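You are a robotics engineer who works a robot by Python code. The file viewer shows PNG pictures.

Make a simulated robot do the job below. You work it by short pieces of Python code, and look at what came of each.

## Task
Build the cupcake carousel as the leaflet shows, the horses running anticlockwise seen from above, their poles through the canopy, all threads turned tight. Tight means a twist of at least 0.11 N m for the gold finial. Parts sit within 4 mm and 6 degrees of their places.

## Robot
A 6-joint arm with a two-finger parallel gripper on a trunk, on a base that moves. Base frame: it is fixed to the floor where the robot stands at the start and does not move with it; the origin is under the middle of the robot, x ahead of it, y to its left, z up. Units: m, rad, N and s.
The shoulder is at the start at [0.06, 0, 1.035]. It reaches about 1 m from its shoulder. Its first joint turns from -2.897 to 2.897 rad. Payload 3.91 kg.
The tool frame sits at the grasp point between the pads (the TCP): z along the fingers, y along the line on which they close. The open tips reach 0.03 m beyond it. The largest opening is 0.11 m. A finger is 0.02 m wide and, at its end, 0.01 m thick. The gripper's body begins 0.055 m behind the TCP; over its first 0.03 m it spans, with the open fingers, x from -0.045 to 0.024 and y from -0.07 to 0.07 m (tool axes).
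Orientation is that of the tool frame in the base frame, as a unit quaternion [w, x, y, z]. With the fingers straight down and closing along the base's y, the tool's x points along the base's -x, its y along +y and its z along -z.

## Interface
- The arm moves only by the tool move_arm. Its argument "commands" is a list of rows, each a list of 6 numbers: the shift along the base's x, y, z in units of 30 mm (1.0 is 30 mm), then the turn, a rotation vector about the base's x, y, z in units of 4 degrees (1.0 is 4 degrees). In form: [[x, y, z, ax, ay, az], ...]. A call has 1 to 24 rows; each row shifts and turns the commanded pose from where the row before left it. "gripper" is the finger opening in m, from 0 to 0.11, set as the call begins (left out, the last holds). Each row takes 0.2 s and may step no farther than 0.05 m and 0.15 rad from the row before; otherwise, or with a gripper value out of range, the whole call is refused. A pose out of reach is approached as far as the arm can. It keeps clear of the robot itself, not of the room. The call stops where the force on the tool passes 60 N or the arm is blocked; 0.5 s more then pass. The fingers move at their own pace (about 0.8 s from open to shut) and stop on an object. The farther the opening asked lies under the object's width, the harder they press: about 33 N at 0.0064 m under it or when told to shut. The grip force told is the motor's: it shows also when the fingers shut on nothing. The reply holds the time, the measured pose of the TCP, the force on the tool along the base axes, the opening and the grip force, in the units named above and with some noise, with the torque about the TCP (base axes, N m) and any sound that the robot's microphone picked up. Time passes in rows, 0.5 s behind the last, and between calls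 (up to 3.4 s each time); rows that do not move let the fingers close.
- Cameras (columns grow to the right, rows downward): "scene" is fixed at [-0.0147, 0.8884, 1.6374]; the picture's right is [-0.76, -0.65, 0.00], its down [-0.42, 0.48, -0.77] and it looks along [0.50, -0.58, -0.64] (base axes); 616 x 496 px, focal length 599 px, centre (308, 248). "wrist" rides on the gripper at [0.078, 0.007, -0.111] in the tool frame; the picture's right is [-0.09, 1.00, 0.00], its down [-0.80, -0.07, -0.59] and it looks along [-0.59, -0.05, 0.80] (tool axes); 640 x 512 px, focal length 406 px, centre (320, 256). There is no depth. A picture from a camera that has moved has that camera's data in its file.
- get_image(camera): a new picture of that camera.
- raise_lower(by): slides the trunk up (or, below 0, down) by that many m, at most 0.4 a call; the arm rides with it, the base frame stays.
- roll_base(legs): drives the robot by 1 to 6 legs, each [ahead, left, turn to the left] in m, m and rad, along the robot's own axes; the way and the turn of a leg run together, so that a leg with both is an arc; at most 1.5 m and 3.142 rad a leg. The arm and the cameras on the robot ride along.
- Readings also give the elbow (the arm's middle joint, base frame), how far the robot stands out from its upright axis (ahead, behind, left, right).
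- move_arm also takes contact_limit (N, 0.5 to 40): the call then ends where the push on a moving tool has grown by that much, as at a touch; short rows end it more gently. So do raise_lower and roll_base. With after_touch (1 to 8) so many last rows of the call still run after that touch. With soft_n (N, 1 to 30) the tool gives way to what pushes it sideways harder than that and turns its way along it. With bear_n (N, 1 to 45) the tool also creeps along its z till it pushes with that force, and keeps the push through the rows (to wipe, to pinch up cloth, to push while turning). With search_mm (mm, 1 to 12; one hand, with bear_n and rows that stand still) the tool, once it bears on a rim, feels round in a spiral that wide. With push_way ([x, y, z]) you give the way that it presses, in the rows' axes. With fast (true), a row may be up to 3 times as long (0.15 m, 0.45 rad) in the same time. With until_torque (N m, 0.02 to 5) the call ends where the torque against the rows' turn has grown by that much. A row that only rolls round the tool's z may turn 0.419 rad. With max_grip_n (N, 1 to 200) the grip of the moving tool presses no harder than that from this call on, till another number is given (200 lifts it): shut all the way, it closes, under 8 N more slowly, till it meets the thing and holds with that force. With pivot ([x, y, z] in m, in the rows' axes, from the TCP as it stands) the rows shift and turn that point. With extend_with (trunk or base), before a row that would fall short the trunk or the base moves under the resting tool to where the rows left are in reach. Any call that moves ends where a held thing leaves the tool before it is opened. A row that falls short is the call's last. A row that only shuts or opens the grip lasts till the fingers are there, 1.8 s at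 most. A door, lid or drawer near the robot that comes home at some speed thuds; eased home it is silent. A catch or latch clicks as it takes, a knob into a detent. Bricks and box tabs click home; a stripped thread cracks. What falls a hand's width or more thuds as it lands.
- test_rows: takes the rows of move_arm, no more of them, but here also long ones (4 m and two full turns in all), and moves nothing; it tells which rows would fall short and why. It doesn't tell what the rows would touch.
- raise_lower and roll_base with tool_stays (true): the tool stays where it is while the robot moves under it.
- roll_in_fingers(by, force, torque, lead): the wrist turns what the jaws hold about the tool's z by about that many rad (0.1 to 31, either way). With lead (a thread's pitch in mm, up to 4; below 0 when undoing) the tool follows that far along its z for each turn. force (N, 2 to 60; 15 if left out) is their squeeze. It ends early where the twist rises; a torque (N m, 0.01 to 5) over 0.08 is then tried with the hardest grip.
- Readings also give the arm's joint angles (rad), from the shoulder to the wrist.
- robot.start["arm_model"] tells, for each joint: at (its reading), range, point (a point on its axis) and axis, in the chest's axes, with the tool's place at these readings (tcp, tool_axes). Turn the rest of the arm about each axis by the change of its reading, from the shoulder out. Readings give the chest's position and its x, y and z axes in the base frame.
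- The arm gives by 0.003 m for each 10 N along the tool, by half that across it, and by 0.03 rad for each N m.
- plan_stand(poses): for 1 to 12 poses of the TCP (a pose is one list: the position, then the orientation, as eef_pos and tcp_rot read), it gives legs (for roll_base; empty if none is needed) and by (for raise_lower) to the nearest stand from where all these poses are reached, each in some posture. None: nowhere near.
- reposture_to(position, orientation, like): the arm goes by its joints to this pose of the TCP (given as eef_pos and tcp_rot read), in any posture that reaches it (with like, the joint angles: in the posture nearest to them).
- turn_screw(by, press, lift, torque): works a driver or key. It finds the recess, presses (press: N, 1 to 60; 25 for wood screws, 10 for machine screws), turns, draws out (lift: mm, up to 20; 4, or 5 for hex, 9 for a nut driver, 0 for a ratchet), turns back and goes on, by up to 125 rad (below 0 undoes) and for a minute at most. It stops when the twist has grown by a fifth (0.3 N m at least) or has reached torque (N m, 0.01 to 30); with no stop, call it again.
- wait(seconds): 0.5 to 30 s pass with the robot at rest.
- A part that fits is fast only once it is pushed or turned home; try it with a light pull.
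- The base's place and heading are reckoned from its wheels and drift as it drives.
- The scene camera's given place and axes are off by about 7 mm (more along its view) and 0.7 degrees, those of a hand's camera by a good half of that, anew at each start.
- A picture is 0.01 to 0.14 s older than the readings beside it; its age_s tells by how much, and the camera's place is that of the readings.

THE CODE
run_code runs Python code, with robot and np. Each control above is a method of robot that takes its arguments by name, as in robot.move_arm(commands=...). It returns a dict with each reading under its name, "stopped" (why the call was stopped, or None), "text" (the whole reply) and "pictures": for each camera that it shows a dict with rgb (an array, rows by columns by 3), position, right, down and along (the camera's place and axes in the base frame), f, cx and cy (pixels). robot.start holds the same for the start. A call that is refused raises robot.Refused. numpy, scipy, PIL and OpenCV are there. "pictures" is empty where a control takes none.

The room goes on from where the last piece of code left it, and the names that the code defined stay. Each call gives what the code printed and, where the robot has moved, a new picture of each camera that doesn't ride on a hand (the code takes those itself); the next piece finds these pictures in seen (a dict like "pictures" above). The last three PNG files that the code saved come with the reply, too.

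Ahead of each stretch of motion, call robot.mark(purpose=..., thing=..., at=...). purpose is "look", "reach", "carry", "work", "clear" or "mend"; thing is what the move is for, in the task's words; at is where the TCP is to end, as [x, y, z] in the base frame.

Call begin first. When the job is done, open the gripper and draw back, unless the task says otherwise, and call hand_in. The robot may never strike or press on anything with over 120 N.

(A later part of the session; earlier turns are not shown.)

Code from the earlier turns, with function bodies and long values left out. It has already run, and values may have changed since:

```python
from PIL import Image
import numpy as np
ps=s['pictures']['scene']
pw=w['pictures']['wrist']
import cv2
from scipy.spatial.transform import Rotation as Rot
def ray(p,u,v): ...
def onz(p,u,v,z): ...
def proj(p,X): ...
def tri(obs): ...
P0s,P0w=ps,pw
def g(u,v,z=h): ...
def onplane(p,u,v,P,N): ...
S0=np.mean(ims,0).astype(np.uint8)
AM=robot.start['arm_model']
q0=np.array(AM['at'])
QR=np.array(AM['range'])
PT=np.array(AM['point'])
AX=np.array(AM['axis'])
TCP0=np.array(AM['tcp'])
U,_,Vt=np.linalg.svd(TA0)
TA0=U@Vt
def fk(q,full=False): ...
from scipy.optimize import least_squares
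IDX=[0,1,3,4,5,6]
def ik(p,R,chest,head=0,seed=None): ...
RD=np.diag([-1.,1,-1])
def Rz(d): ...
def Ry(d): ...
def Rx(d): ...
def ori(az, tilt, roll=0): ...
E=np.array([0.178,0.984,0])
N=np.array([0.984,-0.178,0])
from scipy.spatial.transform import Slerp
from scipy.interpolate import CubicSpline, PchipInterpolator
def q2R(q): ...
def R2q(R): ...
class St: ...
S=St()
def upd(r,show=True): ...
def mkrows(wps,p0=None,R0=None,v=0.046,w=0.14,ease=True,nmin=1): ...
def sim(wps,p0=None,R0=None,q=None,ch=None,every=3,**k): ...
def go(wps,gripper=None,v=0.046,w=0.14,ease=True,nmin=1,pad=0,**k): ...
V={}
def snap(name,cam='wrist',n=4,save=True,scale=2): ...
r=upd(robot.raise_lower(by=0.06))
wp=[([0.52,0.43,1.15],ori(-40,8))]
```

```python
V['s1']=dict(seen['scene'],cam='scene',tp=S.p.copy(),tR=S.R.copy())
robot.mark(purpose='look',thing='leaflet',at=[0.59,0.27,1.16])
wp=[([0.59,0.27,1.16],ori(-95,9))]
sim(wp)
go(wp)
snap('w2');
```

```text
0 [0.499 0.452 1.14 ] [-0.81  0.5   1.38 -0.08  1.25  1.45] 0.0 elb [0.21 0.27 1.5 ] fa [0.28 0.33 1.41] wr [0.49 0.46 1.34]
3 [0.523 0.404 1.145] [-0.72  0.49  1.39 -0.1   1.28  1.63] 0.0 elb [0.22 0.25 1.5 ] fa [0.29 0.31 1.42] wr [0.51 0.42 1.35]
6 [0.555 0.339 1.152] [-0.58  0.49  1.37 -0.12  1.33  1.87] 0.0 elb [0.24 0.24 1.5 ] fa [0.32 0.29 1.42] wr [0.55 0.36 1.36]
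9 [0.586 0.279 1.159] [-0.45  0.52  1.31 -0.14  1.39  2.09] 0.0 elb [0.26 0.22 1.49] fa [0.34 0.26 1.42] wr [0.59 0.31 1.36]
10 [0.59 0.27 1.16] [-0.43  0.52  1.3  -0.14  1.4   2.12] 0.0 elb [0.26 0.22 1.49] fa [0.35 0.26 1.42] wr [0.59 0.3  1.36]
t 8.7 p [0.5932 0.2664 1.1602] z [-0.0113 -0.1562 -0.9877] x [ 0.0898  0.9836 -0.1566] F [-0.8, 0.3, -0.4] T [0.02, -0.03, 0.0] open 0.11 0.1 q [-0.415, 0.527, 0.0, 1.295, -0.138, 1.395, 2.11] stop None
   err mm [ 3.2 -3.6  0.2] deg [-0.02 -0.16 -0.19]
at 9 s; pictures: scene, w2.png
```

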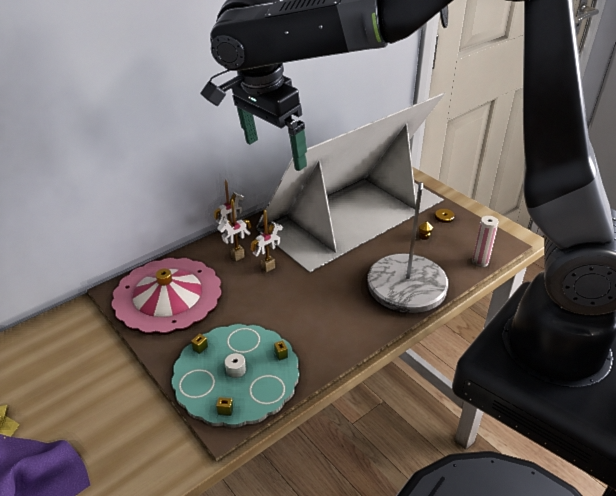

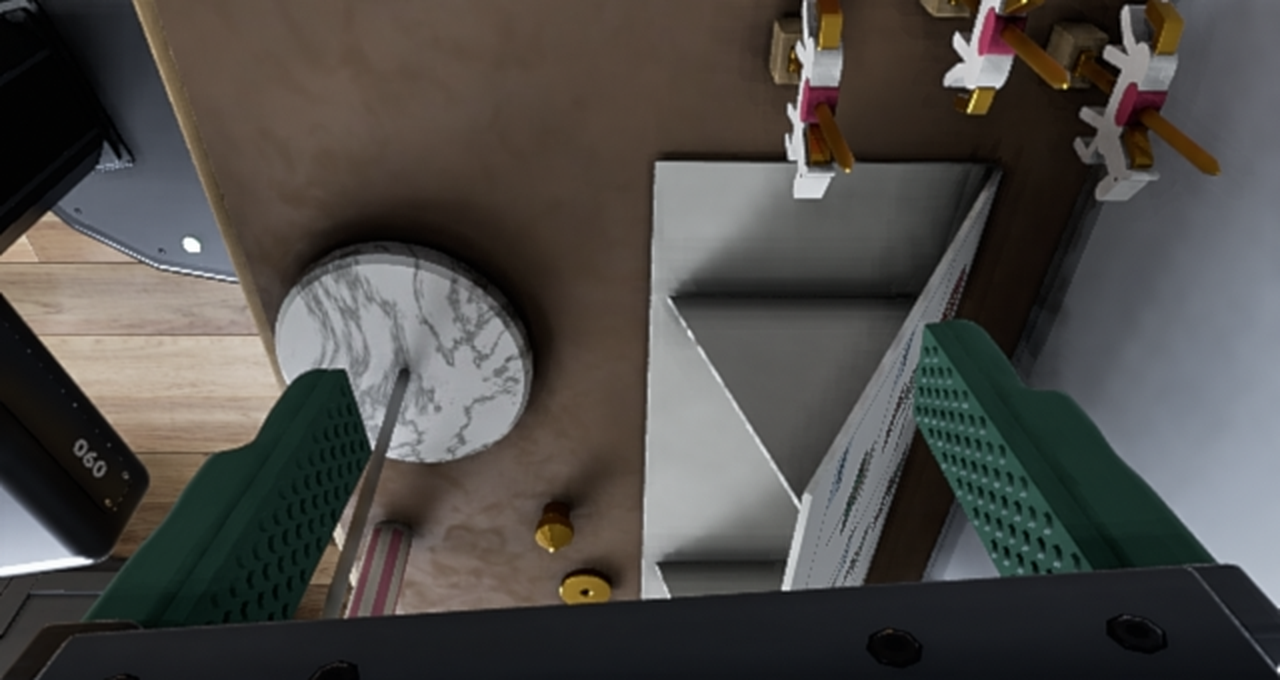

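```python
print(S.r['text'])
V['s2']=dict(seen['scene'],cam='scene',tp=S.p.copy(),tR=S.R.copy())
w1,w2,s0=V['w1'],V['w2'],V['s0']
for v in (w1,w2): print('cam in tool',v['tR'].T@(v['position']-v['tp']), v['tR'].T@v['right'], v['tR'].T@v['along'])
def T(name,*obs):
    X,res=tri(obs); print(name,X,'n',round(X@N,4),'e',round(X@E,4),np.round(res,1).tolist()); return X
T('c1',(s0,930/3,814/3),(w1,408/2,462/2),(w2,655/2,161/2))
T('rodfoot',(s0,1225/3,836/3),(w1,62/2,384/2),(w2,404/2,372/2))
T('fin tip',(s0,1283/3,664/3),(w1,20/2,587/2),(w2,553/2,551/2))
T('hub',(s0,705/3,1082/3),(w1,677/2,80/2))
T('knob',(s0,490/3,820/3),(w1,864/2,493/2))
T('h1',(s0,796/3,630/3),(w2,848/2,170/2))
T('h2',(s0,698/3,597/3),(w2,1064/2,86/2))
T('h3',(s0,680/3,541/3),(w2,1215/2,172/2))
T('leaf top',(s0,885/3,462/3),(w2,807/2,497/2))
T('washer',(s0,1334/3,643/3),(w2,586/2,592/2))
for uv in ((1085,200),(1020,345),(925,578),(1100,215),(1040,350)): print(onz(w2,uv[0]/2,uv[1]/2,0.78)@N)
Image.fromarray(seen['scene']['rgb'][0:190,190:340]).resize((900,1140),Image.LANCZOS).save('hand.png')
```

```text
time_s: 8.7
eef_pos: [0.5932, 0.2664, 1.1602]
tcp_rot: [0.054, 0.736, 0.672, -0.057]
contact_force: [-0.8, 0.3, -0.4]
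torque: [0.02, -0.03, 0.0]
opening: 0.11
grasp_force: 0.1
joint angles: [-0.415, 0.527, 0.0, 1.295, -0.138, 1.395, 2.11]
elbow: [0.2554, 0.2196, 1.4924]
joints allow a turn about the tool's z of: [0.873, -5.061]
trunk travel left (down, up): [-0.51, 0.03]
robot x, y, heading: [0.0399, 0.1429, 0.001]
stands out: [0.625, 0.28, 0.28, 0.28]
chest position: [0.0419, 0.1491, 1.0959]
chest axes: [[1.0, 0.0036, -0.001], [-0.0036, 1.0, -0.0006], [0.001, 0.0006, 1.0]]
cam in tool [ 0.0766  0.0068 -0.1095] [-0.0871  0.9962 -0.0011] [-0.5957 -0.0512  0.8015]
cam in tool [ 0.0801  0.0085 -0.1125] [-0.0862  0.9963 -0.0005] [-0.5915 -0.0508  0.8047]
c1 [0.5919 0.1752 0.8019] n 0.5512 e 0.2778 [[0.8, -0.9], [3.5, -1.5], [-1.2, 2.3]]
rodfoot [0.412  0.0818 0.8248] n 0.3909 e 0.1539 [[0.7, -1.3], [3.5, -2.2], [-0.7, 1.1]]
fin tip [ 0.4706 -0.0784  0.8489] n 0.4771 e 0.0066 [[0.6, -1.3], [3.2, -2.0], [-1.0, 0.8]]
hub [0.5194 0.4602 0.828 ] n 0.4292 e 0.5453 [[0.6, -0.0], [1.1, 0.0]]
knob [0.7901 0.4006 0.8316] n 0.7061 e 0.5348 [[-0.3, -0.2], [-0.4, -0.3]]
h1 [0.6724 0.2185 0.944 ] n 0.6227 e 0.3347 [[0.3, -0.2], [0.5, -1.0]]
h2 [0.75   0.234  0.9428] n 0.6963 e 0.3638 [[-0.0, -0.0], [0.0, -0.0]]
h3 [0.8218 0.1843 0.9323] n 0.7759 e 0.3276 [[-0.1, -0.0], [-0.1, 0.1]]
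leaf top [0.6355 0.1682 1.0648] n 0.5954 e 0.2786 [[0.9, -1.3], [0.1, -4.4]]
washer [ 0.476  -0.1685  0.8137] n 0.4984 e -0.0811 [[0.4, -0.8], [-0.1, -1.2]]
0.8163517848284926
0.8117210461898557
0.8092709299964375
0.8295089802685515
0.8273852699382509
at 9 s; pictures: hand.png
```

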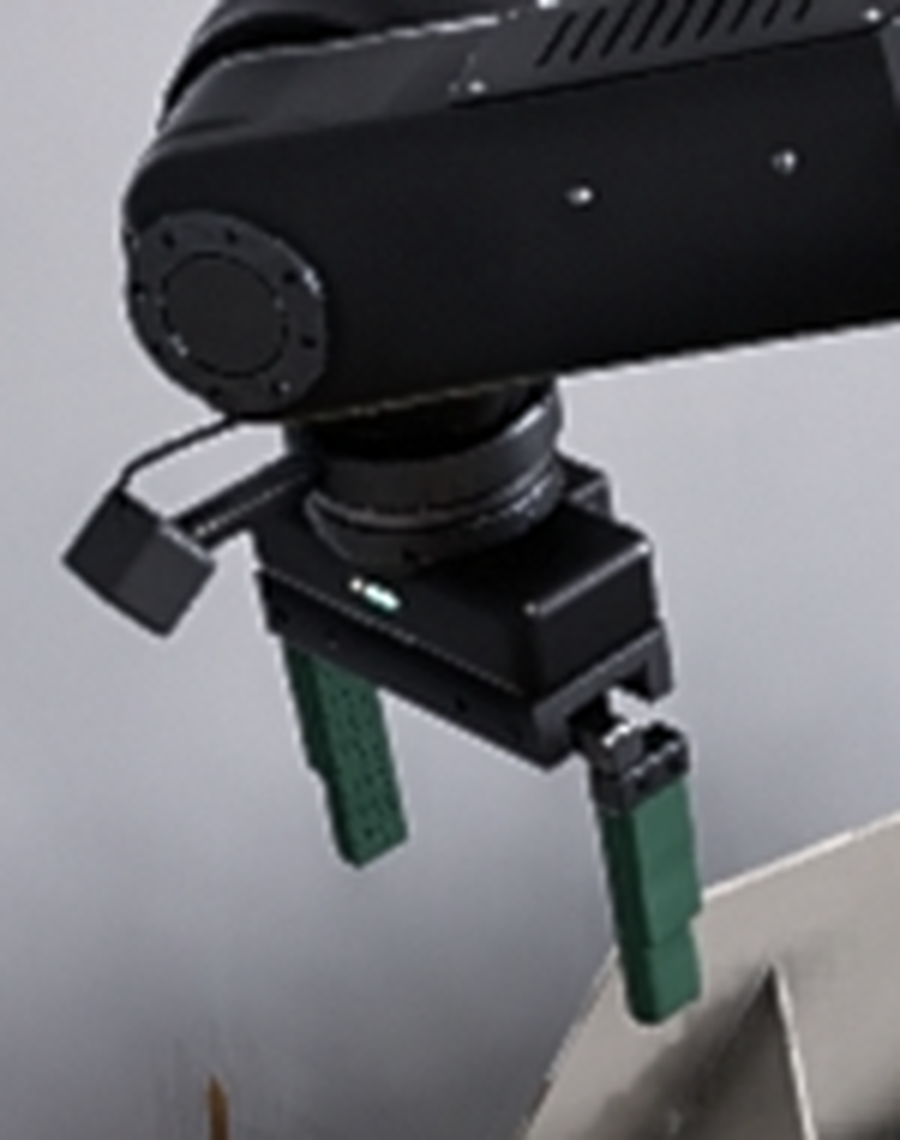

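```python
for i in range(4):
    r=robot.get_image(camera='wrist'); p=r['pictures']['wrist']; print(p['position'],p['along'],p['right'],r['taken'],r['text'])
for i in range(4):
    r=robot.wait(seconds=0.5); print(r['time_s'],r['eef_pos'],r['tcp_rot'],r['joint angles'],r['chest position'],r['robot x, y, heading'],r['contact_force'])
    p=robot.get_image(camera='wrist')['pictures']['wrist']; print('    ',p['position'],q2R(r['tcp_rot']).T@(p['position']-r['eef_pos']))
print(r['text'])
```

```text
[0.6101 0.362  1.2588] [-0.1128 -0.7029 -0.7023] [ 0.9845 -0.1749  0.0169]  taken
[0.6101 0.362  1.2588] [-0.1128 -0.7029 -0.7023] [ 0.9845 -0.1749  0.0169]  taken
[0.6101 0.362  1.2588] [-0.1128 -0.7029 -0.7023] [ 0.9845 -0.1749  0.0169]  taken
[0.6101 0.362  1.2588] [-0.1128 -0.7029 -0.7023] [ 0.9845 -0.1749  0.0169]  taken
9.2 [0.5933, 0.2667, 1.1601] [0.053, 0.736, 0.673, -0.056] [-0.415, 0.527, 0.0, 1.295, -0.14, 1.393, 2.108] [0.042, 0.1491, 1.0959] [0.0399, 0.1429, 0.001] [0.6, 0.8, -0.4]
     [0.6092 0.3598 1.2588] [ 0.0779  0.0078 -0.112 ]
9.7 [0.5933, 0.2676, 1.1594] [0.053, 0.735, 0.673, -0.056] [-0.415, 0.527, 0.0, 1.295, -0.14, 1.391, 2.108] [0.042, 0.1491, 1.0959] [0.04, 0.1429, 0.001] [-0.7, 0.0, 0.7]
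     [0.6099 0.3614 1.257 ] [ 0.0788  0.0086 -0.111 ]
10.2 [0.5933, 0.2677, 1.1594] [0.053, 0.735, 0.673, -0.056] [-0.415, 0.527, 0.0, 1.295, -0.14, 1.391, 2.108] [0.042, 0.1491, 1.0959] [0.04, 0.1429, 0.001] [-0.2, 0.2, 0.8]
     [0.6099 0.3614 1.257 ] [ 0.0787  0.0086 -0.111 ]
10.7 [0.5933, 0.2677, 1.1594] [0.053, 0.735, 0.673, -0.056] [-0.415, 0.527, 0.0, 1.295, -0.14, 1.391, 2.108] [0.042, 0.1491, 1.0959] [0.0399, 0.1429, 0.001] [0.5, 0.8, -0.4]
     [0.6099 0.3614 1.2571] [ 0.0786  0.0086 -0.1111]
time_s: 10.7
eef_pos: [0.5933, 0.2677, 1.1594]
tcp_rot: [0.053, 0.735, 0.673, -0.056]
contact_force: [0.5, 0.8, -0.4]
mean force: [0.17, 0.22, -0.14]
torque: [-0.01, 0.0, 0.0]
opening: 0.11
grasp_force: 0.1
joint angles: [-0.415, 0.527, 0.0, 1.295, -0.14, 1.391, 2.108]
elbow: [0.2595, 0.2174, 1.4925]
trunk travel left (down, up): [-0.51, 0.03]
robot x, y, heading: [0.0399, 0.1429, 0.001]
stands out: [0.625, 0.28, 0.28, 0.28]
chest position: [0.042, 0.1491, 1.0959]
chest axes: [[1.0, 0.0036, -0.001], [-0.0036, 1.0, -0.0006], [0.001, 0.0006, 1.0]]
at 11 s; pictures: scene
```

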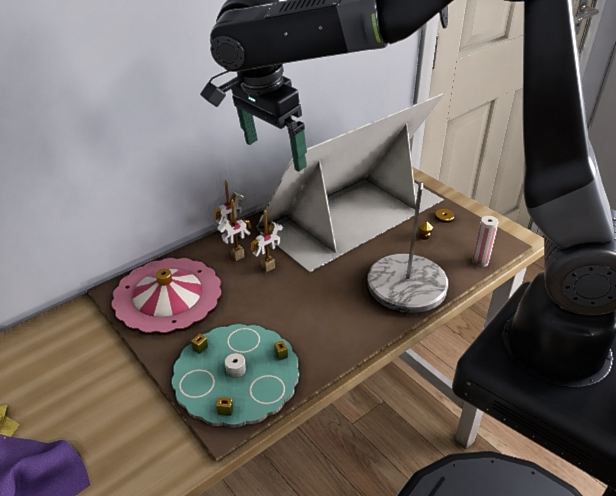

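```python
upd(r); snap('w2',save=False); V['s2']=dict(seen['scene'],cam='scene',tp=S.p.copy(),tR=S.R.copy())
CT=np.array([0.078,0.007,-0.111])
V['w0']=dict(P0w,tp=np.array(robot.start['eef_pos']),tR=q2R(robot.start['tcp_rot']),cam='wrist')
for k in ('w0','w1','w2'):
    v=V[k]; print(k,v['tp']-(v['position']-v['tR']@CT))
def ne(n,e,z): return n*N+e*E+np.array([0,0,z])
def campose(R,c):
    Rc=np.array([[-0.0865,0.9963,-0.0005],[-0.8015,-0.0700,-0.5939],[-0.5917,-0.0509,0.8045]])
    return dict(position=c,right=R@Rc[0],down=R@Rc[1],along=R@Rc[2],f=405.7,cx=320,cy=256)
Rl=Rot.from_rotvec(np.radians(-7)*E).as_matrix()@ori(-182,0)
c=ne(0.73,0.08,1.255); pl=c-Rl@CT; print(pl,pl@N,Rl[:,2])
print(proj(campose(Rl,c),[ne(0.595,0.278,1.065),ne(0.595,-0.145,1.065),ne(0.76,0.278,0.805),ne(0.76,-0.145,0.805)]))
wp=[(pl,Rl)]
sim(wp)
print(robot.test_rows(commands=mkrows(wp)[0])['text'])
```

```text
t 10.7 p [0.5933 0.2677 1.1594] z [-0.011  -0.1534 -0.9881] x [ 0.087   0.9843 -0.1538] F [0.5, 0.8, -0.4] T [-0.01, 0.0, 0.0] open 0.11 0.1 q [-0.415, 0.527, 0.0, 1.295, -0.14, 1.391, 2.108] stop None
w0 [-0.0035 -0.0005 -0.0007]
w1 [-0.0012  0.001   0.0014]
w2 [-0.0016 -0.0005  0.    ]
[ 0.6687 -0.044   1.1353] 0.6658710609653011 [ 0.1199 -0.0217 -0.9925]
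[[-53.1841 282.9461]
 [685.1986 314.1159]
 [101.5923 -24.8874]
 [555.0144   6.1955]]
0 [0.593 0.268 1.159] [-0.42  0.53  1.3  -0.14  1.39  2.11] 0.0 elb [0.26 0.22 1.49] fa [0.35 0.26 1.42] wr [0.6  0.3  1.36]
3 [0.608 0.208 1.155] [-0.29  0.52  1.31 -0.11  1.35  2.27] 0.0 elb [0.27 0.2  1.49] fa [0.36 0.22 1.41] wr [0.61 0.23 1.36]
6 [0.628 0.126 1.148] [-0.11  0.55  1.29 -0.07  1.3   2.48] 0.0 elb [0.28 0.17 1.49] fa [0.38 0.18 1.41] wr [0.62 0.14 1.35]
9 [0.648 0.043 1.142] [ 0.06  0.59  1.22 -0.03  1.26  2.7 ] 0.0 elb [0.3  0.14 1.48] fa [0.4  0.13 1.4 ] wr [0.63 0.05 1.35]
12 [ 0.666 -0.033  1.136] [ 0.2   0.66  1.13 -0.    1.24  2.92] 0.0 elb [0.32 0.1  1.47] fa [0.42 0.08 1.39] wr [ 0.64 -0.03  1.34]
13 [ 0.669 -0.044  1.135] [0.22 0.67 1.11 0.   1.24 2.96] 0.0 elb [0.33 0.1  1.46] fa [0.42 0.08 1.39] wr [ 0.64 -0.04  1.34]
every row is in reach
at 11 s; pictures: scene
```

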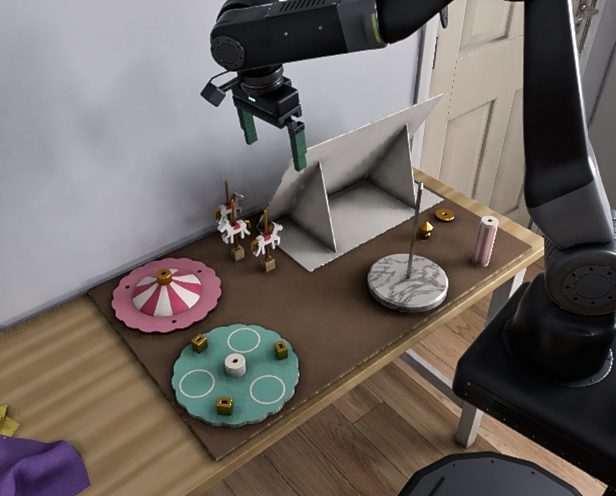

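```python
Rl=Rot.from_rotvec(np.radians(-8)*E).as_matrix()@ori(-180,0)
c=ne(0.73,0.08,1.255); pl=c-Rl@CT
robot.mark(purpose='look',thing='leaflet',at=pl.tolist())
go([(pl,Rl)],pad=2)
p=snap('w3',n=10)
def rect(p,name,sc=3200):
    A=ne(0.595,0.0,1.065); B=ne(0.76,0.0,0.805)
    W=int(0.47*sc); H=int(0.34*sc); L=np.linalg.norm(B-A); dn=(B-A)/L
    uu,vv=np.meshgrid(np.arange(W)/sc-0.17,np.arange(H)/sc-0.015)
    X=A+uu[...,None]*E+vv[...,None]*dn
    uv=proj(p,X.reshape(-1,3)).reshape(H,W,2).astype(np.float32)
    Image.fromarray(cv2.remap(p['rgb'],uv[...,0],uv[...,1],cv2.INTER_CUBIC)).save(name)
rect(p,'rect.png')
```

```text
t 14.4 p [ 0.6708 -0.0472  1.1376] z [ 0.1357 -0.0237 -0.9905] x [0.9908 0.0056 0.1356] F [-0.1, 0.1, -1.2] T [-0.02, 0.01, 0.0] open 0.11 0.1 q [0.227, 0.668, 0.0, 1.11, 0.007, 1.225, 2.909] stop None
   err mm [ 0.3 -0.1  3.4] deg [0.03 0.08 0.23]
at 14 s; pictures: scene, w3.png, rect.png
```

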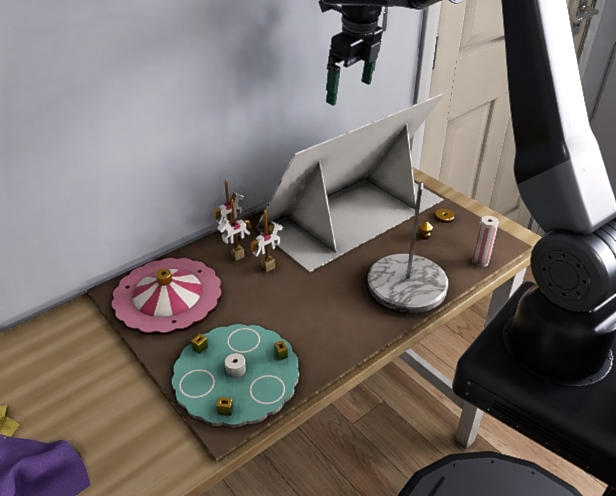

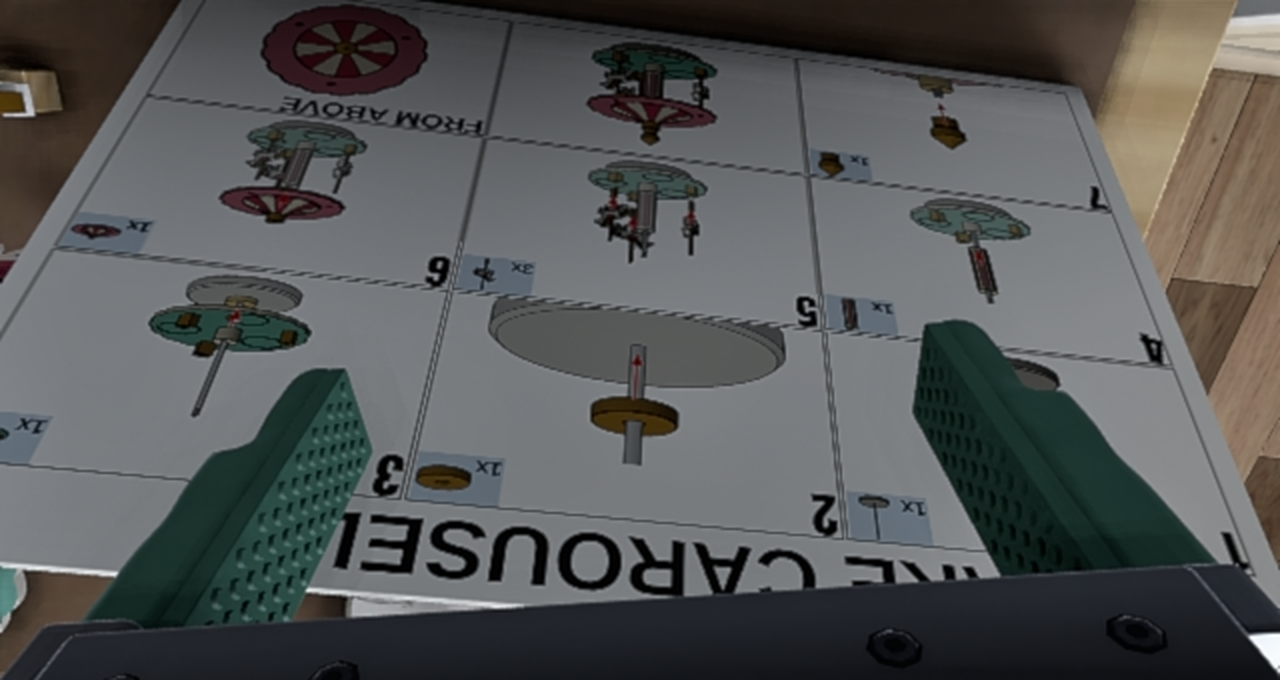

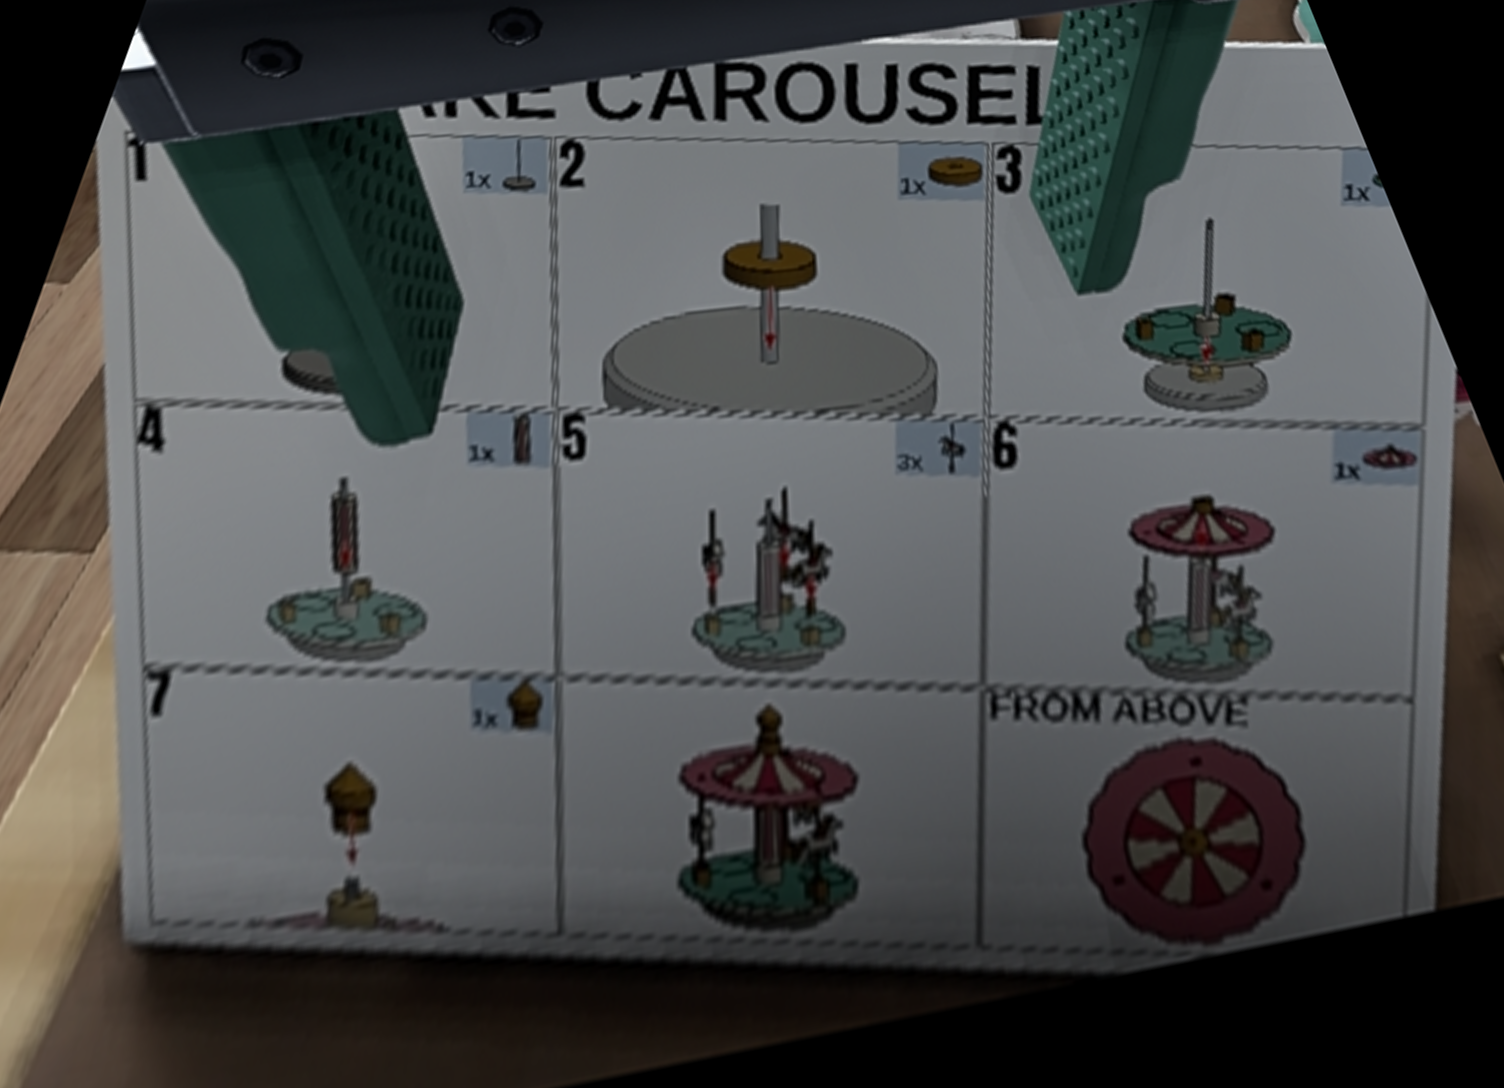

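```python
v=V['w3']; print(v['tp']-(v['position']-v['tR']@CT))
V['s3']=dict(seen['scene'],cam='scene',tp=S.p.copy(),tR=S.R.copy())
T('gusset foot R',(s0,1245/3,625/3),(w2,657/2,563/2))
T('gusset foot L',(s0,1005/3,755/3),(w2,670/2,297/2))
print('col',onz(s0,1442/3,790/3,0.803),onz(w2,392/2,535/2,0.803))
TH=52
Ra=ori(65,TH,180)
def tcpfor(G,R,g): return np.array(G)-R@np.array(g)
gW=np.array([-0.0077,0,0.028])
pv=tcpfor([0.445,-0.235,0.99],Ra,gW)
Rm=Slerp([0,1],Rot.from_matrix([S.R,Ra]))(0.6).as_matrix()
wp=[([0.49,-0.19,1.135],Rm),(pv,Ra)]
q=sim(wp,every=2)
print(robot.test_rows(commands=mkrows(wp)[0])['text'])
print('to washer'); q1=sim([(tcpfor([0.476,-0.1685,0.807],Ra,gW),Ra)],pv,Ra,q)
for az in (20,35,100,115):
    Rb=ori(az,TH,180); print(az)
    q2=sim([(tcpfor([0.412,0.082,1.075],Rb,gW),Rb)],pv,Ra,q,every=99)
    sim([(tcpfor([0.412,0.082,0.83],Rb,gW),Rb)],tcpfor([0.412,0.082,1.075],Rb,gW),Rb,q2,every=4)
```

```text
[-0.0009 -0.0009 -0.0005]
gusset foot R [ 0.542  -0.1451  0.8121] n 0.5592 e -0.0463 [[0.4, -0.6], [-0.0, -1.0]]
gusset foot L [0.5899 0.095  0.8045] n 0.5636 e 0.1985 [[0.6, -0.4], [0.3, -1.3]]
col [ 0.3328 -0.0761  0.803 ] [ 0.3332 -0.0817  0.803 ]
0 [ 0.671 -0.047  1.138] [0.22 0.67 1.11 0.01 1.22 2.91] 0.0 elb [0.32 0.1  1.46] fa [0.42 0.07 1.39] wr [ 0.64 -0.04  1.34]
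2 [ 0.629 -0.078  1.138] [0.33 0.59 1.22 0.12 1.15 2.66] 0.0 elb [0.29 0.08 1.48] fa [0.38 0.05 1.4 ] wr [ 0.59 -0.09  1.34]
4 [ 0.563 -0.127  1.137] [0.54 0.53 1.31 0.35 1.15 2.16] 0.0 elb [0.25 0.06 1.49] fa [0.33 0.01 1.41] wr [ 0.5  -0.17  1.33]
6 [ 0.511 -0.17   1.136] [0.75 0.55 1.29 0.54 1.3  1.71] 0.0 elb [0.23 0.02 1.49] fa [ 0.31 -0.04  1.41] wr [ 0.44 -0.24  1.31]
8 [ 0.474 -0.206  1.125] [0.9  0.64 1.21 0.66 1.49 1.36] 0.0 elb [ 0.24 -0.02  1.47] fa [ 0.3  -0.1   1.39] wr [ 0.39 -0.31  1.28]
10 [ 0.448 -0.236  1.062] [1.   0.82 1.14 0.71 1.62 1.02] 0.0 elb [ 0.25 -0.09  1.43] fa [ 0.3  -0.16  1.33] wr [ 0.37 -0.37  1.2 ]
12 [ 0.438 -0.251  1.013] [1.03 0.96 1.07 0.72 1.69 0.84] 0.0 elb [ 0.27 -0.13  1.38] fa [ 0.31 -0.2   1.29] wr [ 0.37 -0.4   1.14]
every row is in reach
to washer
0 [ 0.438 -0.251  1.013] [1.03 0.96 1.07 0.72 1.69 0.84] 0.0 elb [ 0.27 -0.13  1.38] fa [ 0.31 -0.2   1.29] wr [ 0.37 -0.4   1.14]
3 [ 0.453 -0.217  0.922] [0.98 1.08 1.15 0.74 1.52 0.74] 0.0 elb [ 0.3  -0.15  1.34] fa [ 0.33 -0.2   1.23] wr [ 0.38 -0.36  1.05]
6 [ 0.469 -0.184  0.83 ] [0.93 1.23 1.17 0.79 1.37 0.65] 0.0 elb [ 0.33 -0.16  1.29] fa [ 0.36 -0.2   1.17] wr [ 0.4  -0.33  0.96]
20
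0 [ 0.438 -0.251  1.013] [1.03 0.96 1.07 0.72 1.69 0.84] 0.0 elb [ 0.27 -0.13  1.38] fa [ 0.31 -0.2   1.29] wr [ 0.37 -0.4   1.14]
9 [0.396 0.076 1.098] [0.61 0.03 2.17 1.23 0.75 1.3 ] 0.0 elb [0.07 0.17 1.53] fa [0.12 0.13 1.42] wr [0.24 0.02 1.22]
0 [0.396 0.076 1.098] [0.61 0.03 2.17 1.23 0.75 1.3 ] 0.0 elb [0.07 0.17 1.53] fa [0.12 0.13 1.42] wr [0.24 0.02 1.22]
4 [0.396 0.076 0.953] [0.82 0.72 2.27 1.85 0.86 0.18] 0.0 elb [ 0.27 -0.03  1.45] fa [ 0.25 -0.01  1.33] wr [0.24 0.02 1.08]
7 [0.396 0.076 0.853] [ 0.89  1.19  2.2   2.07  1.01 -0.28] 0.0 elb [ 0.34 -0.15  1.3 ] fa [ 0.29 -0.09  1.2 ] wr [0.24 0.02 0.98]
35
0 [ 0.438 -0.251  1.013] [1.03 0.96 1.07 0.72 1.69 0.84] 0.0 elb [ 0.27 -0.13  1.38] fa [ 0.31 -0.2   1.29] wr [ 0.37 -0.4   1.14]
9 [0.398 0.072 1.098] [0.68 0.14 2.08 1.13 0.99 1.15] 0.0 elb [0.11 0.14 1.53] fa [0.16 0.1  1.42] wr [ 0.27 -0.02  1.22]
0 [0.398 0.072 1.098] [0.68 0.14 2.08 1.13 0.99 1.15] 0.0 elb [0.11 0.14 1.53] fa [0.16 0.1  1.42] wr [ 0.27 -0.02  1.22]
4 [0.398 0.072 0.953] [0.78 0.7  2.14 1.51 0.89 0.38] 0.0 elb [ 0.27 -0.02  1.46] fa [ 0.26 -0.01  1.33] wr [ 0.27 -0.02  1.08]
7 [0.398 0.072 0.853] [ 0.84  1.1   2.07  1.72  0.91 -0.04] 0.0 elb [ 0.34 -0.12  1.34] fa [ 0.31 -0.08  1.22] wr [ 0.27 -0.02  0.98]
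100
0 [ 0.438 -0.251  1.013] [1.03 0.96 1.07 0.72 1.69 0.84] 0.0 elb [ 0.27 -0.13  1.38] fa [ 0.31 -0.2   1.29] wr [ 0.37 -0.4   1.14]
9 [0.415 0.065 1.098] [0.49 0.5  1.65 0.67 1.64 0.72] 0.0 elb [0.25 0.07 1.5 ] fa [0.31 0.04 1.39] wr [ 0.44 -0.09  1.22]
0 [0.415 0.065 1.098] [0.49 0.5  1.65 0.67 1.64 0.72] 0.0 elb [0.25 0.07 1.5 ] fa [0.31 0.04 1.39] wr [ 0.44 -0.09  1.22]
4 [0.415 0.065 0.953] [0.49 0.82 1.7  0.69 1.35 0.48] 0.0 elb [0.35 0.01 1.43] fa [0.37 0.   1.3 ] wr [ 0.44 -0.09  1.08]
7 [0.415 0.065 0.853] [0.5  1.07 1.65 0.72 1.2  0.35] 0.0 elb [ 0.41 -0.02  1.35] fa [ 0.41 -0.02  1.22] wr [ 0.44 -0.09  0.98]
115
0 [ 0.438 -0.251  1.013] [1.03 0.96 1.07 0.72 1.69 0.84] 0.0 elb [ 0.27 -0.13  1.38] fa [ 0.31 -0.2   1.29] wr [ 0.37 -0.4   1.14]
9 [0.419 0.066 1.098] [0.41 0.56 1.58 0.56 1.74 0.61] 0.0 elb [0.27 0.07 1.49] fa [0.34 0.05 1.38] wr [ 0.49 -0.08  1.22]
0 [0.419 0.066 1.098] [0.41 0.56 1.58 0.56 1.74 0.61] 0.0 elb [0.27 0.07 1.49] fa [0.34 0.05 1.38] wr [ 0.49 -0.08  1.22]
4 [0.419 0.066 0.953] [0.41 0.85 1.63 0.56 1.44 0.42] 0.0 elb [0.37 0.03 1.42] fa [0.4  0.02 1.29] wr [ 0.49 -0.08  1.08]
7 [0.419 0.066 0.853] [0.41 1.09 1.58 0.58 1.28 0.32] 0.0 elb [0.43 0.   1.34] fa [0.44 0.   1.21] wr [ 0.49 -0.08  0.98]
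at 14 s; pictures: scene
```

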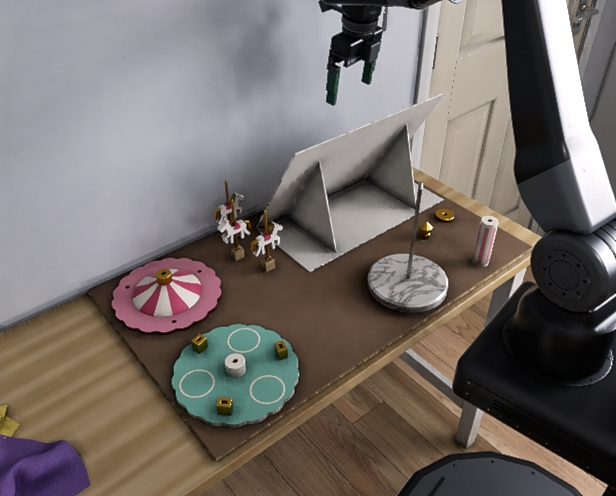

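```python
Ra=ori(75,TH,180)
pv=tcpfor([0.455,-0.235,0.98],Ra,gW)
Rm=Slerp([0,1],Rot.from_matrix([S.R,Ra]))(0.6).as_matrix()
robot.mark(purpose='reach',thing='gold washer',at=tcpfor([0.476,-0.1685,0.807],Ra,gW).tolist())
go([([0.49,-0.19,1.135],Rm),(pv,Ra)],gripper=0.07,pad=3)
v=snap('w4',n=6); print(v['tp']-(v['position']-v['tR']@CT))
snap('s4','scene',n=6,save=False)
Image.fromarray(V['s4']['rgb'][20:320,340:616]).resize((1104,1200),Image.LANCZOS).save('s4.png')
```

```text
t 17.7 p [ 0.4498 -0.2498  1.0016] z [ 0.2057  0.7639 -0.6116] x [0.1644 0.5891 0.7911] F [-0.1, 0.5, -0.7] T [0.03, -0.02, -0.04] open 0.0698 0.0 q [0.988, 1.025, 0.0, 0.981, 0.654, 1.785, 0.778] stop None
   err mm [-0.7  1.9 -1.7] deg [ 0.35  0.17 -0.27]
[-0.0007 -0.0001 -0.0015]
at 18 s; pictures: scene, w4.png, s4.png
```

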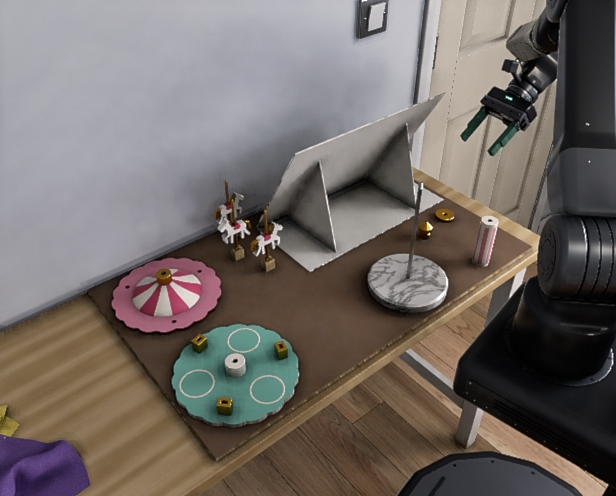

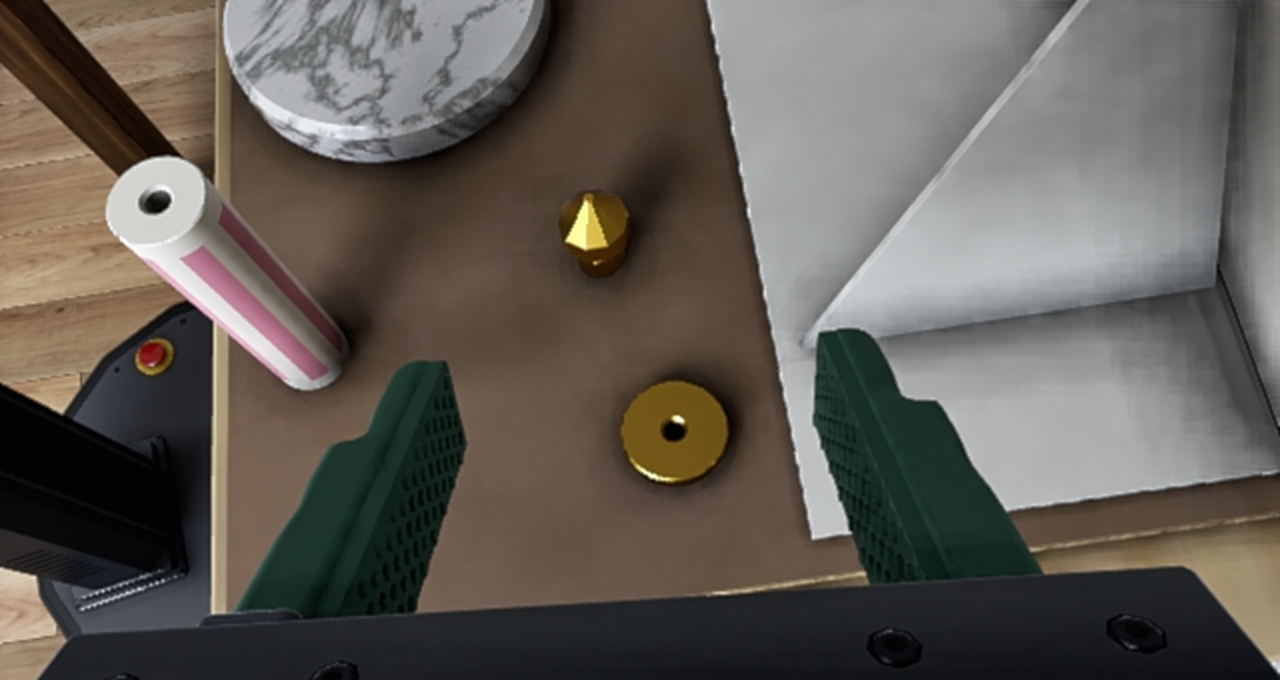

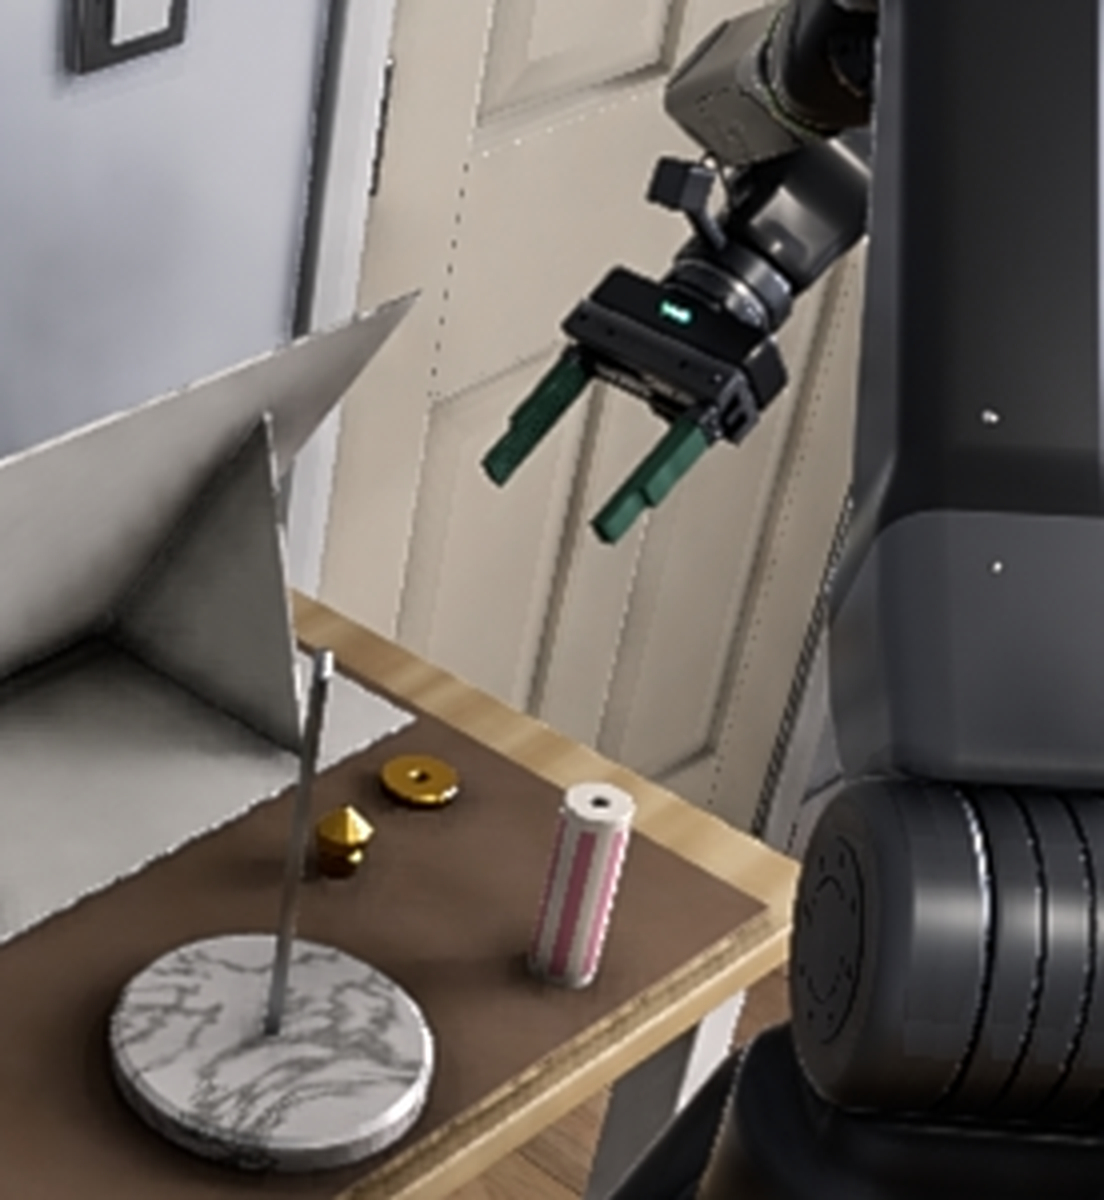

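```python
from PIL import ImageDraw
def montage(items,name,r=12,sc=12,cols=6,gain=1.0):
    W=2*r*sc; rows=(len(items)+cols-1)//cols
    M=Image.new('RGB',(cols*W,rows*W))
    for i,it in enumerate(items):
        k,u,v=it[:3]; lab=it[3] if len(it)>3 else ''
        A=np.array([[1/sc,0,u-r+0.5/sc-0.5],[0,1/sc,v-r+0.5/sc-0.5]])
        im=cv2.warpAffine(V[k]['rgb'],A,(W,W),flags=cv2.INTER_CUBIC|cv2.WARP_INVERSE_MAP)
        im=Image.fromarray(np.clip(im*gain,0,255).astype(np.uint8)); d=ImageDraw.Draw(im); c=W/2
        for a,b in ((8,22),(-22,-8)): d.line([c+a,c,c+b,c],fill=(0,255,255)); d.line([c,c+a,c,c+b],fill=(0,255,255))
        d.point([c,c],fill=(255,0,0)); d.ellipse([c-1,c-1,c+1,c+1],fill=(255,0,0))
        d.text((3,3),f'{i} {k} {lab} {u:.1f},{v:.1f}',fill=(255,255,0)); d.rectangle([0,0,W-1,W-1],outline=(255,255,255))
        M.paste(im,((i%cols)*W,(i//cols)*W))
    M.save(name)
OB={ 'c1':{'s0':(310,271),'w1':(204,231),'w2':(327.5,80.5)},
 'c2':{'s0':(444,199.5),'w4':(406,270)},
 'rodfoot':{'s0':(408,278),'w1':(31,192),'w2':(202,186)},
 'fin':{'s0':(427.2,221.5),'w1':(10,293.5),'w2':(276.5,275.5),'w4':(295,98.5)},
 'washer':{'s0':(445,214),'w2':(293,296),'w4':(337.3,214.5)},
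 'col':{'s0':(489.8,220.4),'w4':(78,100.5)},
 'hub':{'s0':(235,360.8),'w1':(338.5,40)},
 'knob':{'s0':(163.5,273.3),'w1':(432,246.5)},
 'ch1':{'s0':(174,321.5),'w1':(424,164.3)},
 'ch2':{'s0':(199.6,271.3),'w1':(370,253.3)},
 'so1':{'s0':(281,346),'w1':(250.3,64)},
 'so2':{'s0':(199.2,339.3),'w1':(395.3,107)},
 'h1':{'s0':(265.2,210),'w2':(424,85)},
 'h2':{'s0':(232.6,199),'w2':(532,43)},
 'h3':{'s0':(226,179.8),'w2':(607.5,86)}}
items=[(k,u,v,n) for n,d in OB.items() for k,(u,v) in d.items()]
montage(items,'m.png',r=10,sc=12,cols=7)
```

```text
at 18 s; pictures: m.png
```

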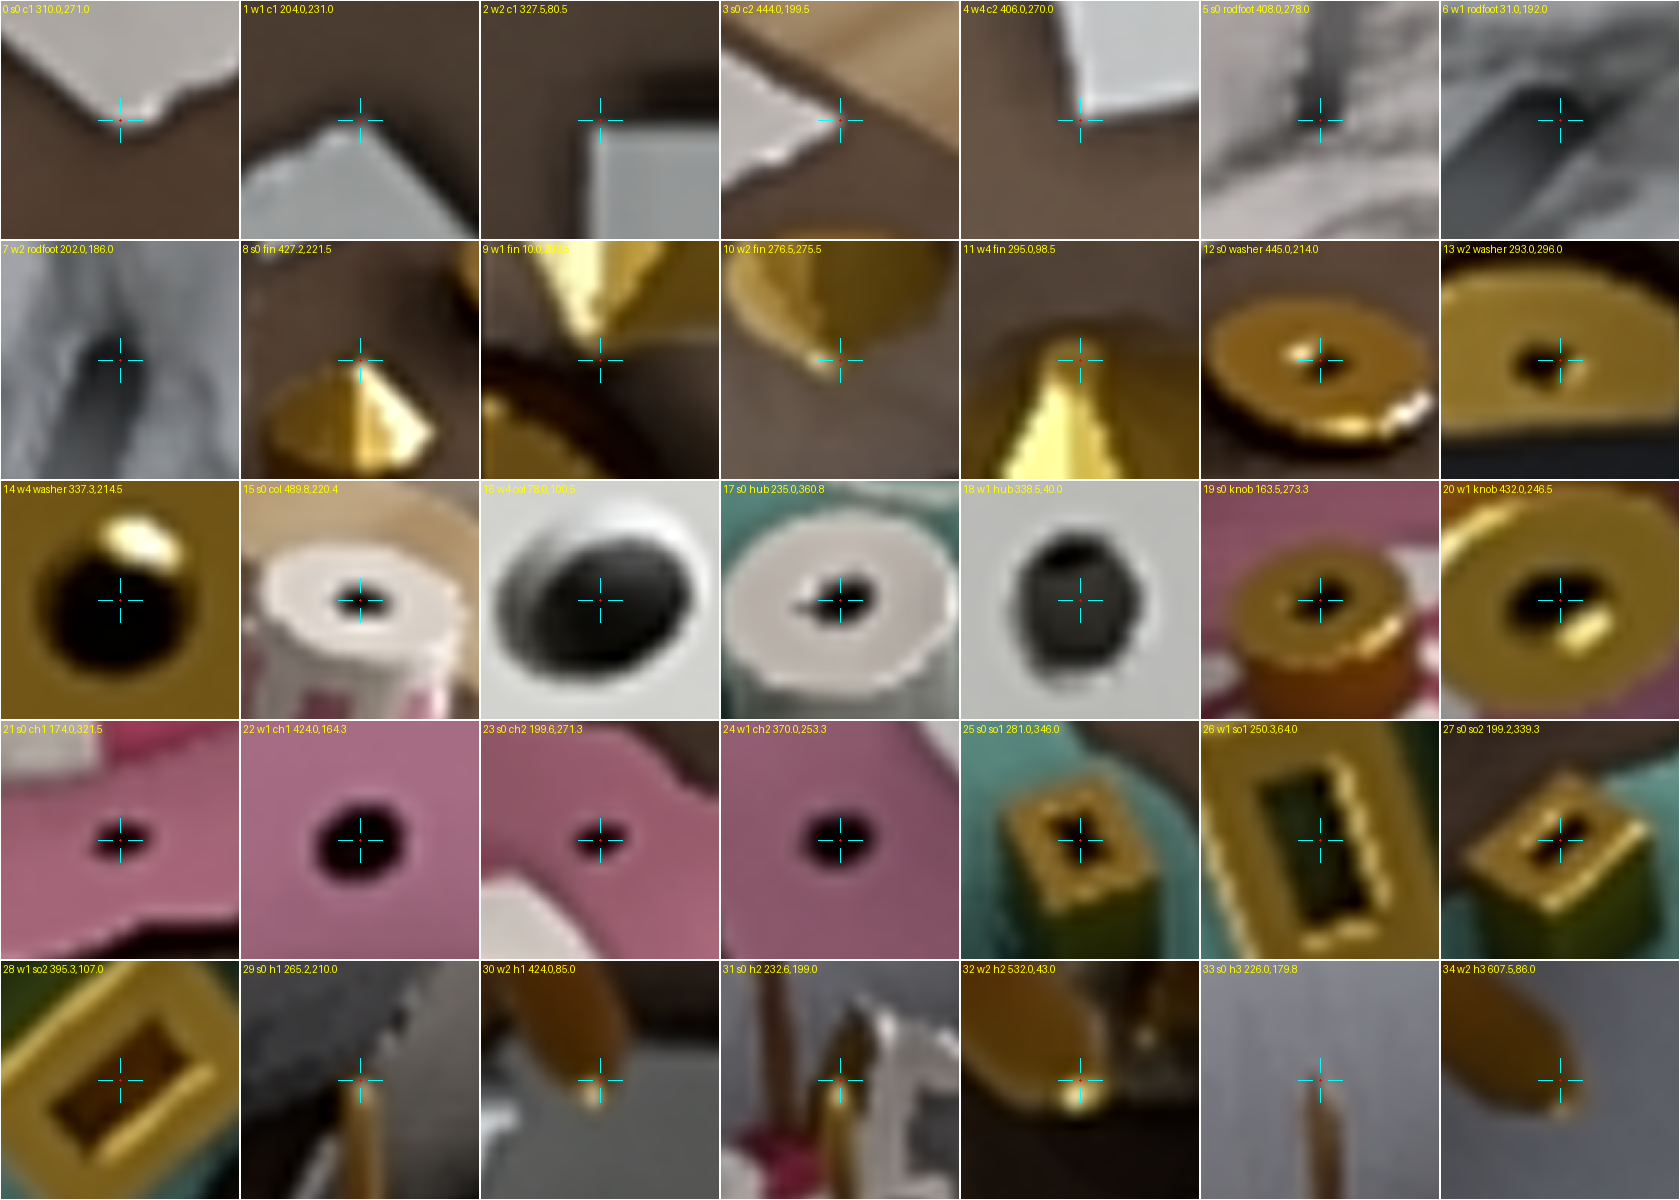

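```python
def adj(n,k,du,dv): u,v=OB[n][k]; OB[n][k]=(u+du/12,v+dv/12)
adj('c1','s0',4,4); adj('c1','w1',0,-3); adj('c1','w2',-8,0); adj('c2','s0',4,2); adj('c2','w4',2,2)
adj('rodfoot','s0',0,-3); adj('rodfoot','w1',-10,0); adj('rodfoot','w2',-5,2)
adj('fin','s0',0,4); adj('fin','w1',-6,-18); adj('fin','w2',-10,10); adj('fin','w4',-8,0)
adj('washer','s0',-2,-2); adj('washer','w2',-8,8); adj('washer','w4',-3,-3)
adj('col','s0',0,-2); adj('col','w4',-6,-5); adj('hub','s0',-2,-2); adj('hub','w1',-5,5); adj('knob','s0',-2,-2); adj('knob','w1',5,10)
adj('ch1','s0',2,-1); adj('ch1','w1',0,3); adj('ch2','w1',-1,2); adj('so1','s0',-1,-3); adj('so1','w1',-2,8); adj('so2','s0',-2,-3); adj('so2','w1',3,9)
adj('h1','s0',0,4); adj('h1','w2',-5,12); adj('h2','s0',-2,4); adj('h2','w2',0,14); adj('h3','s0',-2,4); adj('h3','w2',5,22)
V['s1']['op']=V['s2']['op']=V['s3']['op']=V['w1']['op']=V['w2']['op']=0.11; V['s4']['op']=V['w4']['op']=0.0698
items=[]
for k in ('w2','w4'):
    v=V[k]
    for sy in (-1,1):
        for sx in (1,-1):
            X=v['position']+v['tR']@(np.array([sx*0.01,sy*v['op']/2,0.03])-CT); items.append((k,*proj(v,X)[0],f'{sx},{sy}'))
for k in ('s1','s2','s3','s4'):
    v=V[k]
    for sy in (-1,1):
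        X=v['tp']+v['tR']@np.array([0,sy*(v['op']/2+0.005),0.03]); items.append((k,*proj(v,X)[0],f'{sy}'))
montage(items,'m.png',r=20,sc=10,cols=4,gain=1.6)
```

```text
at 18 s; pictures: m.png
```

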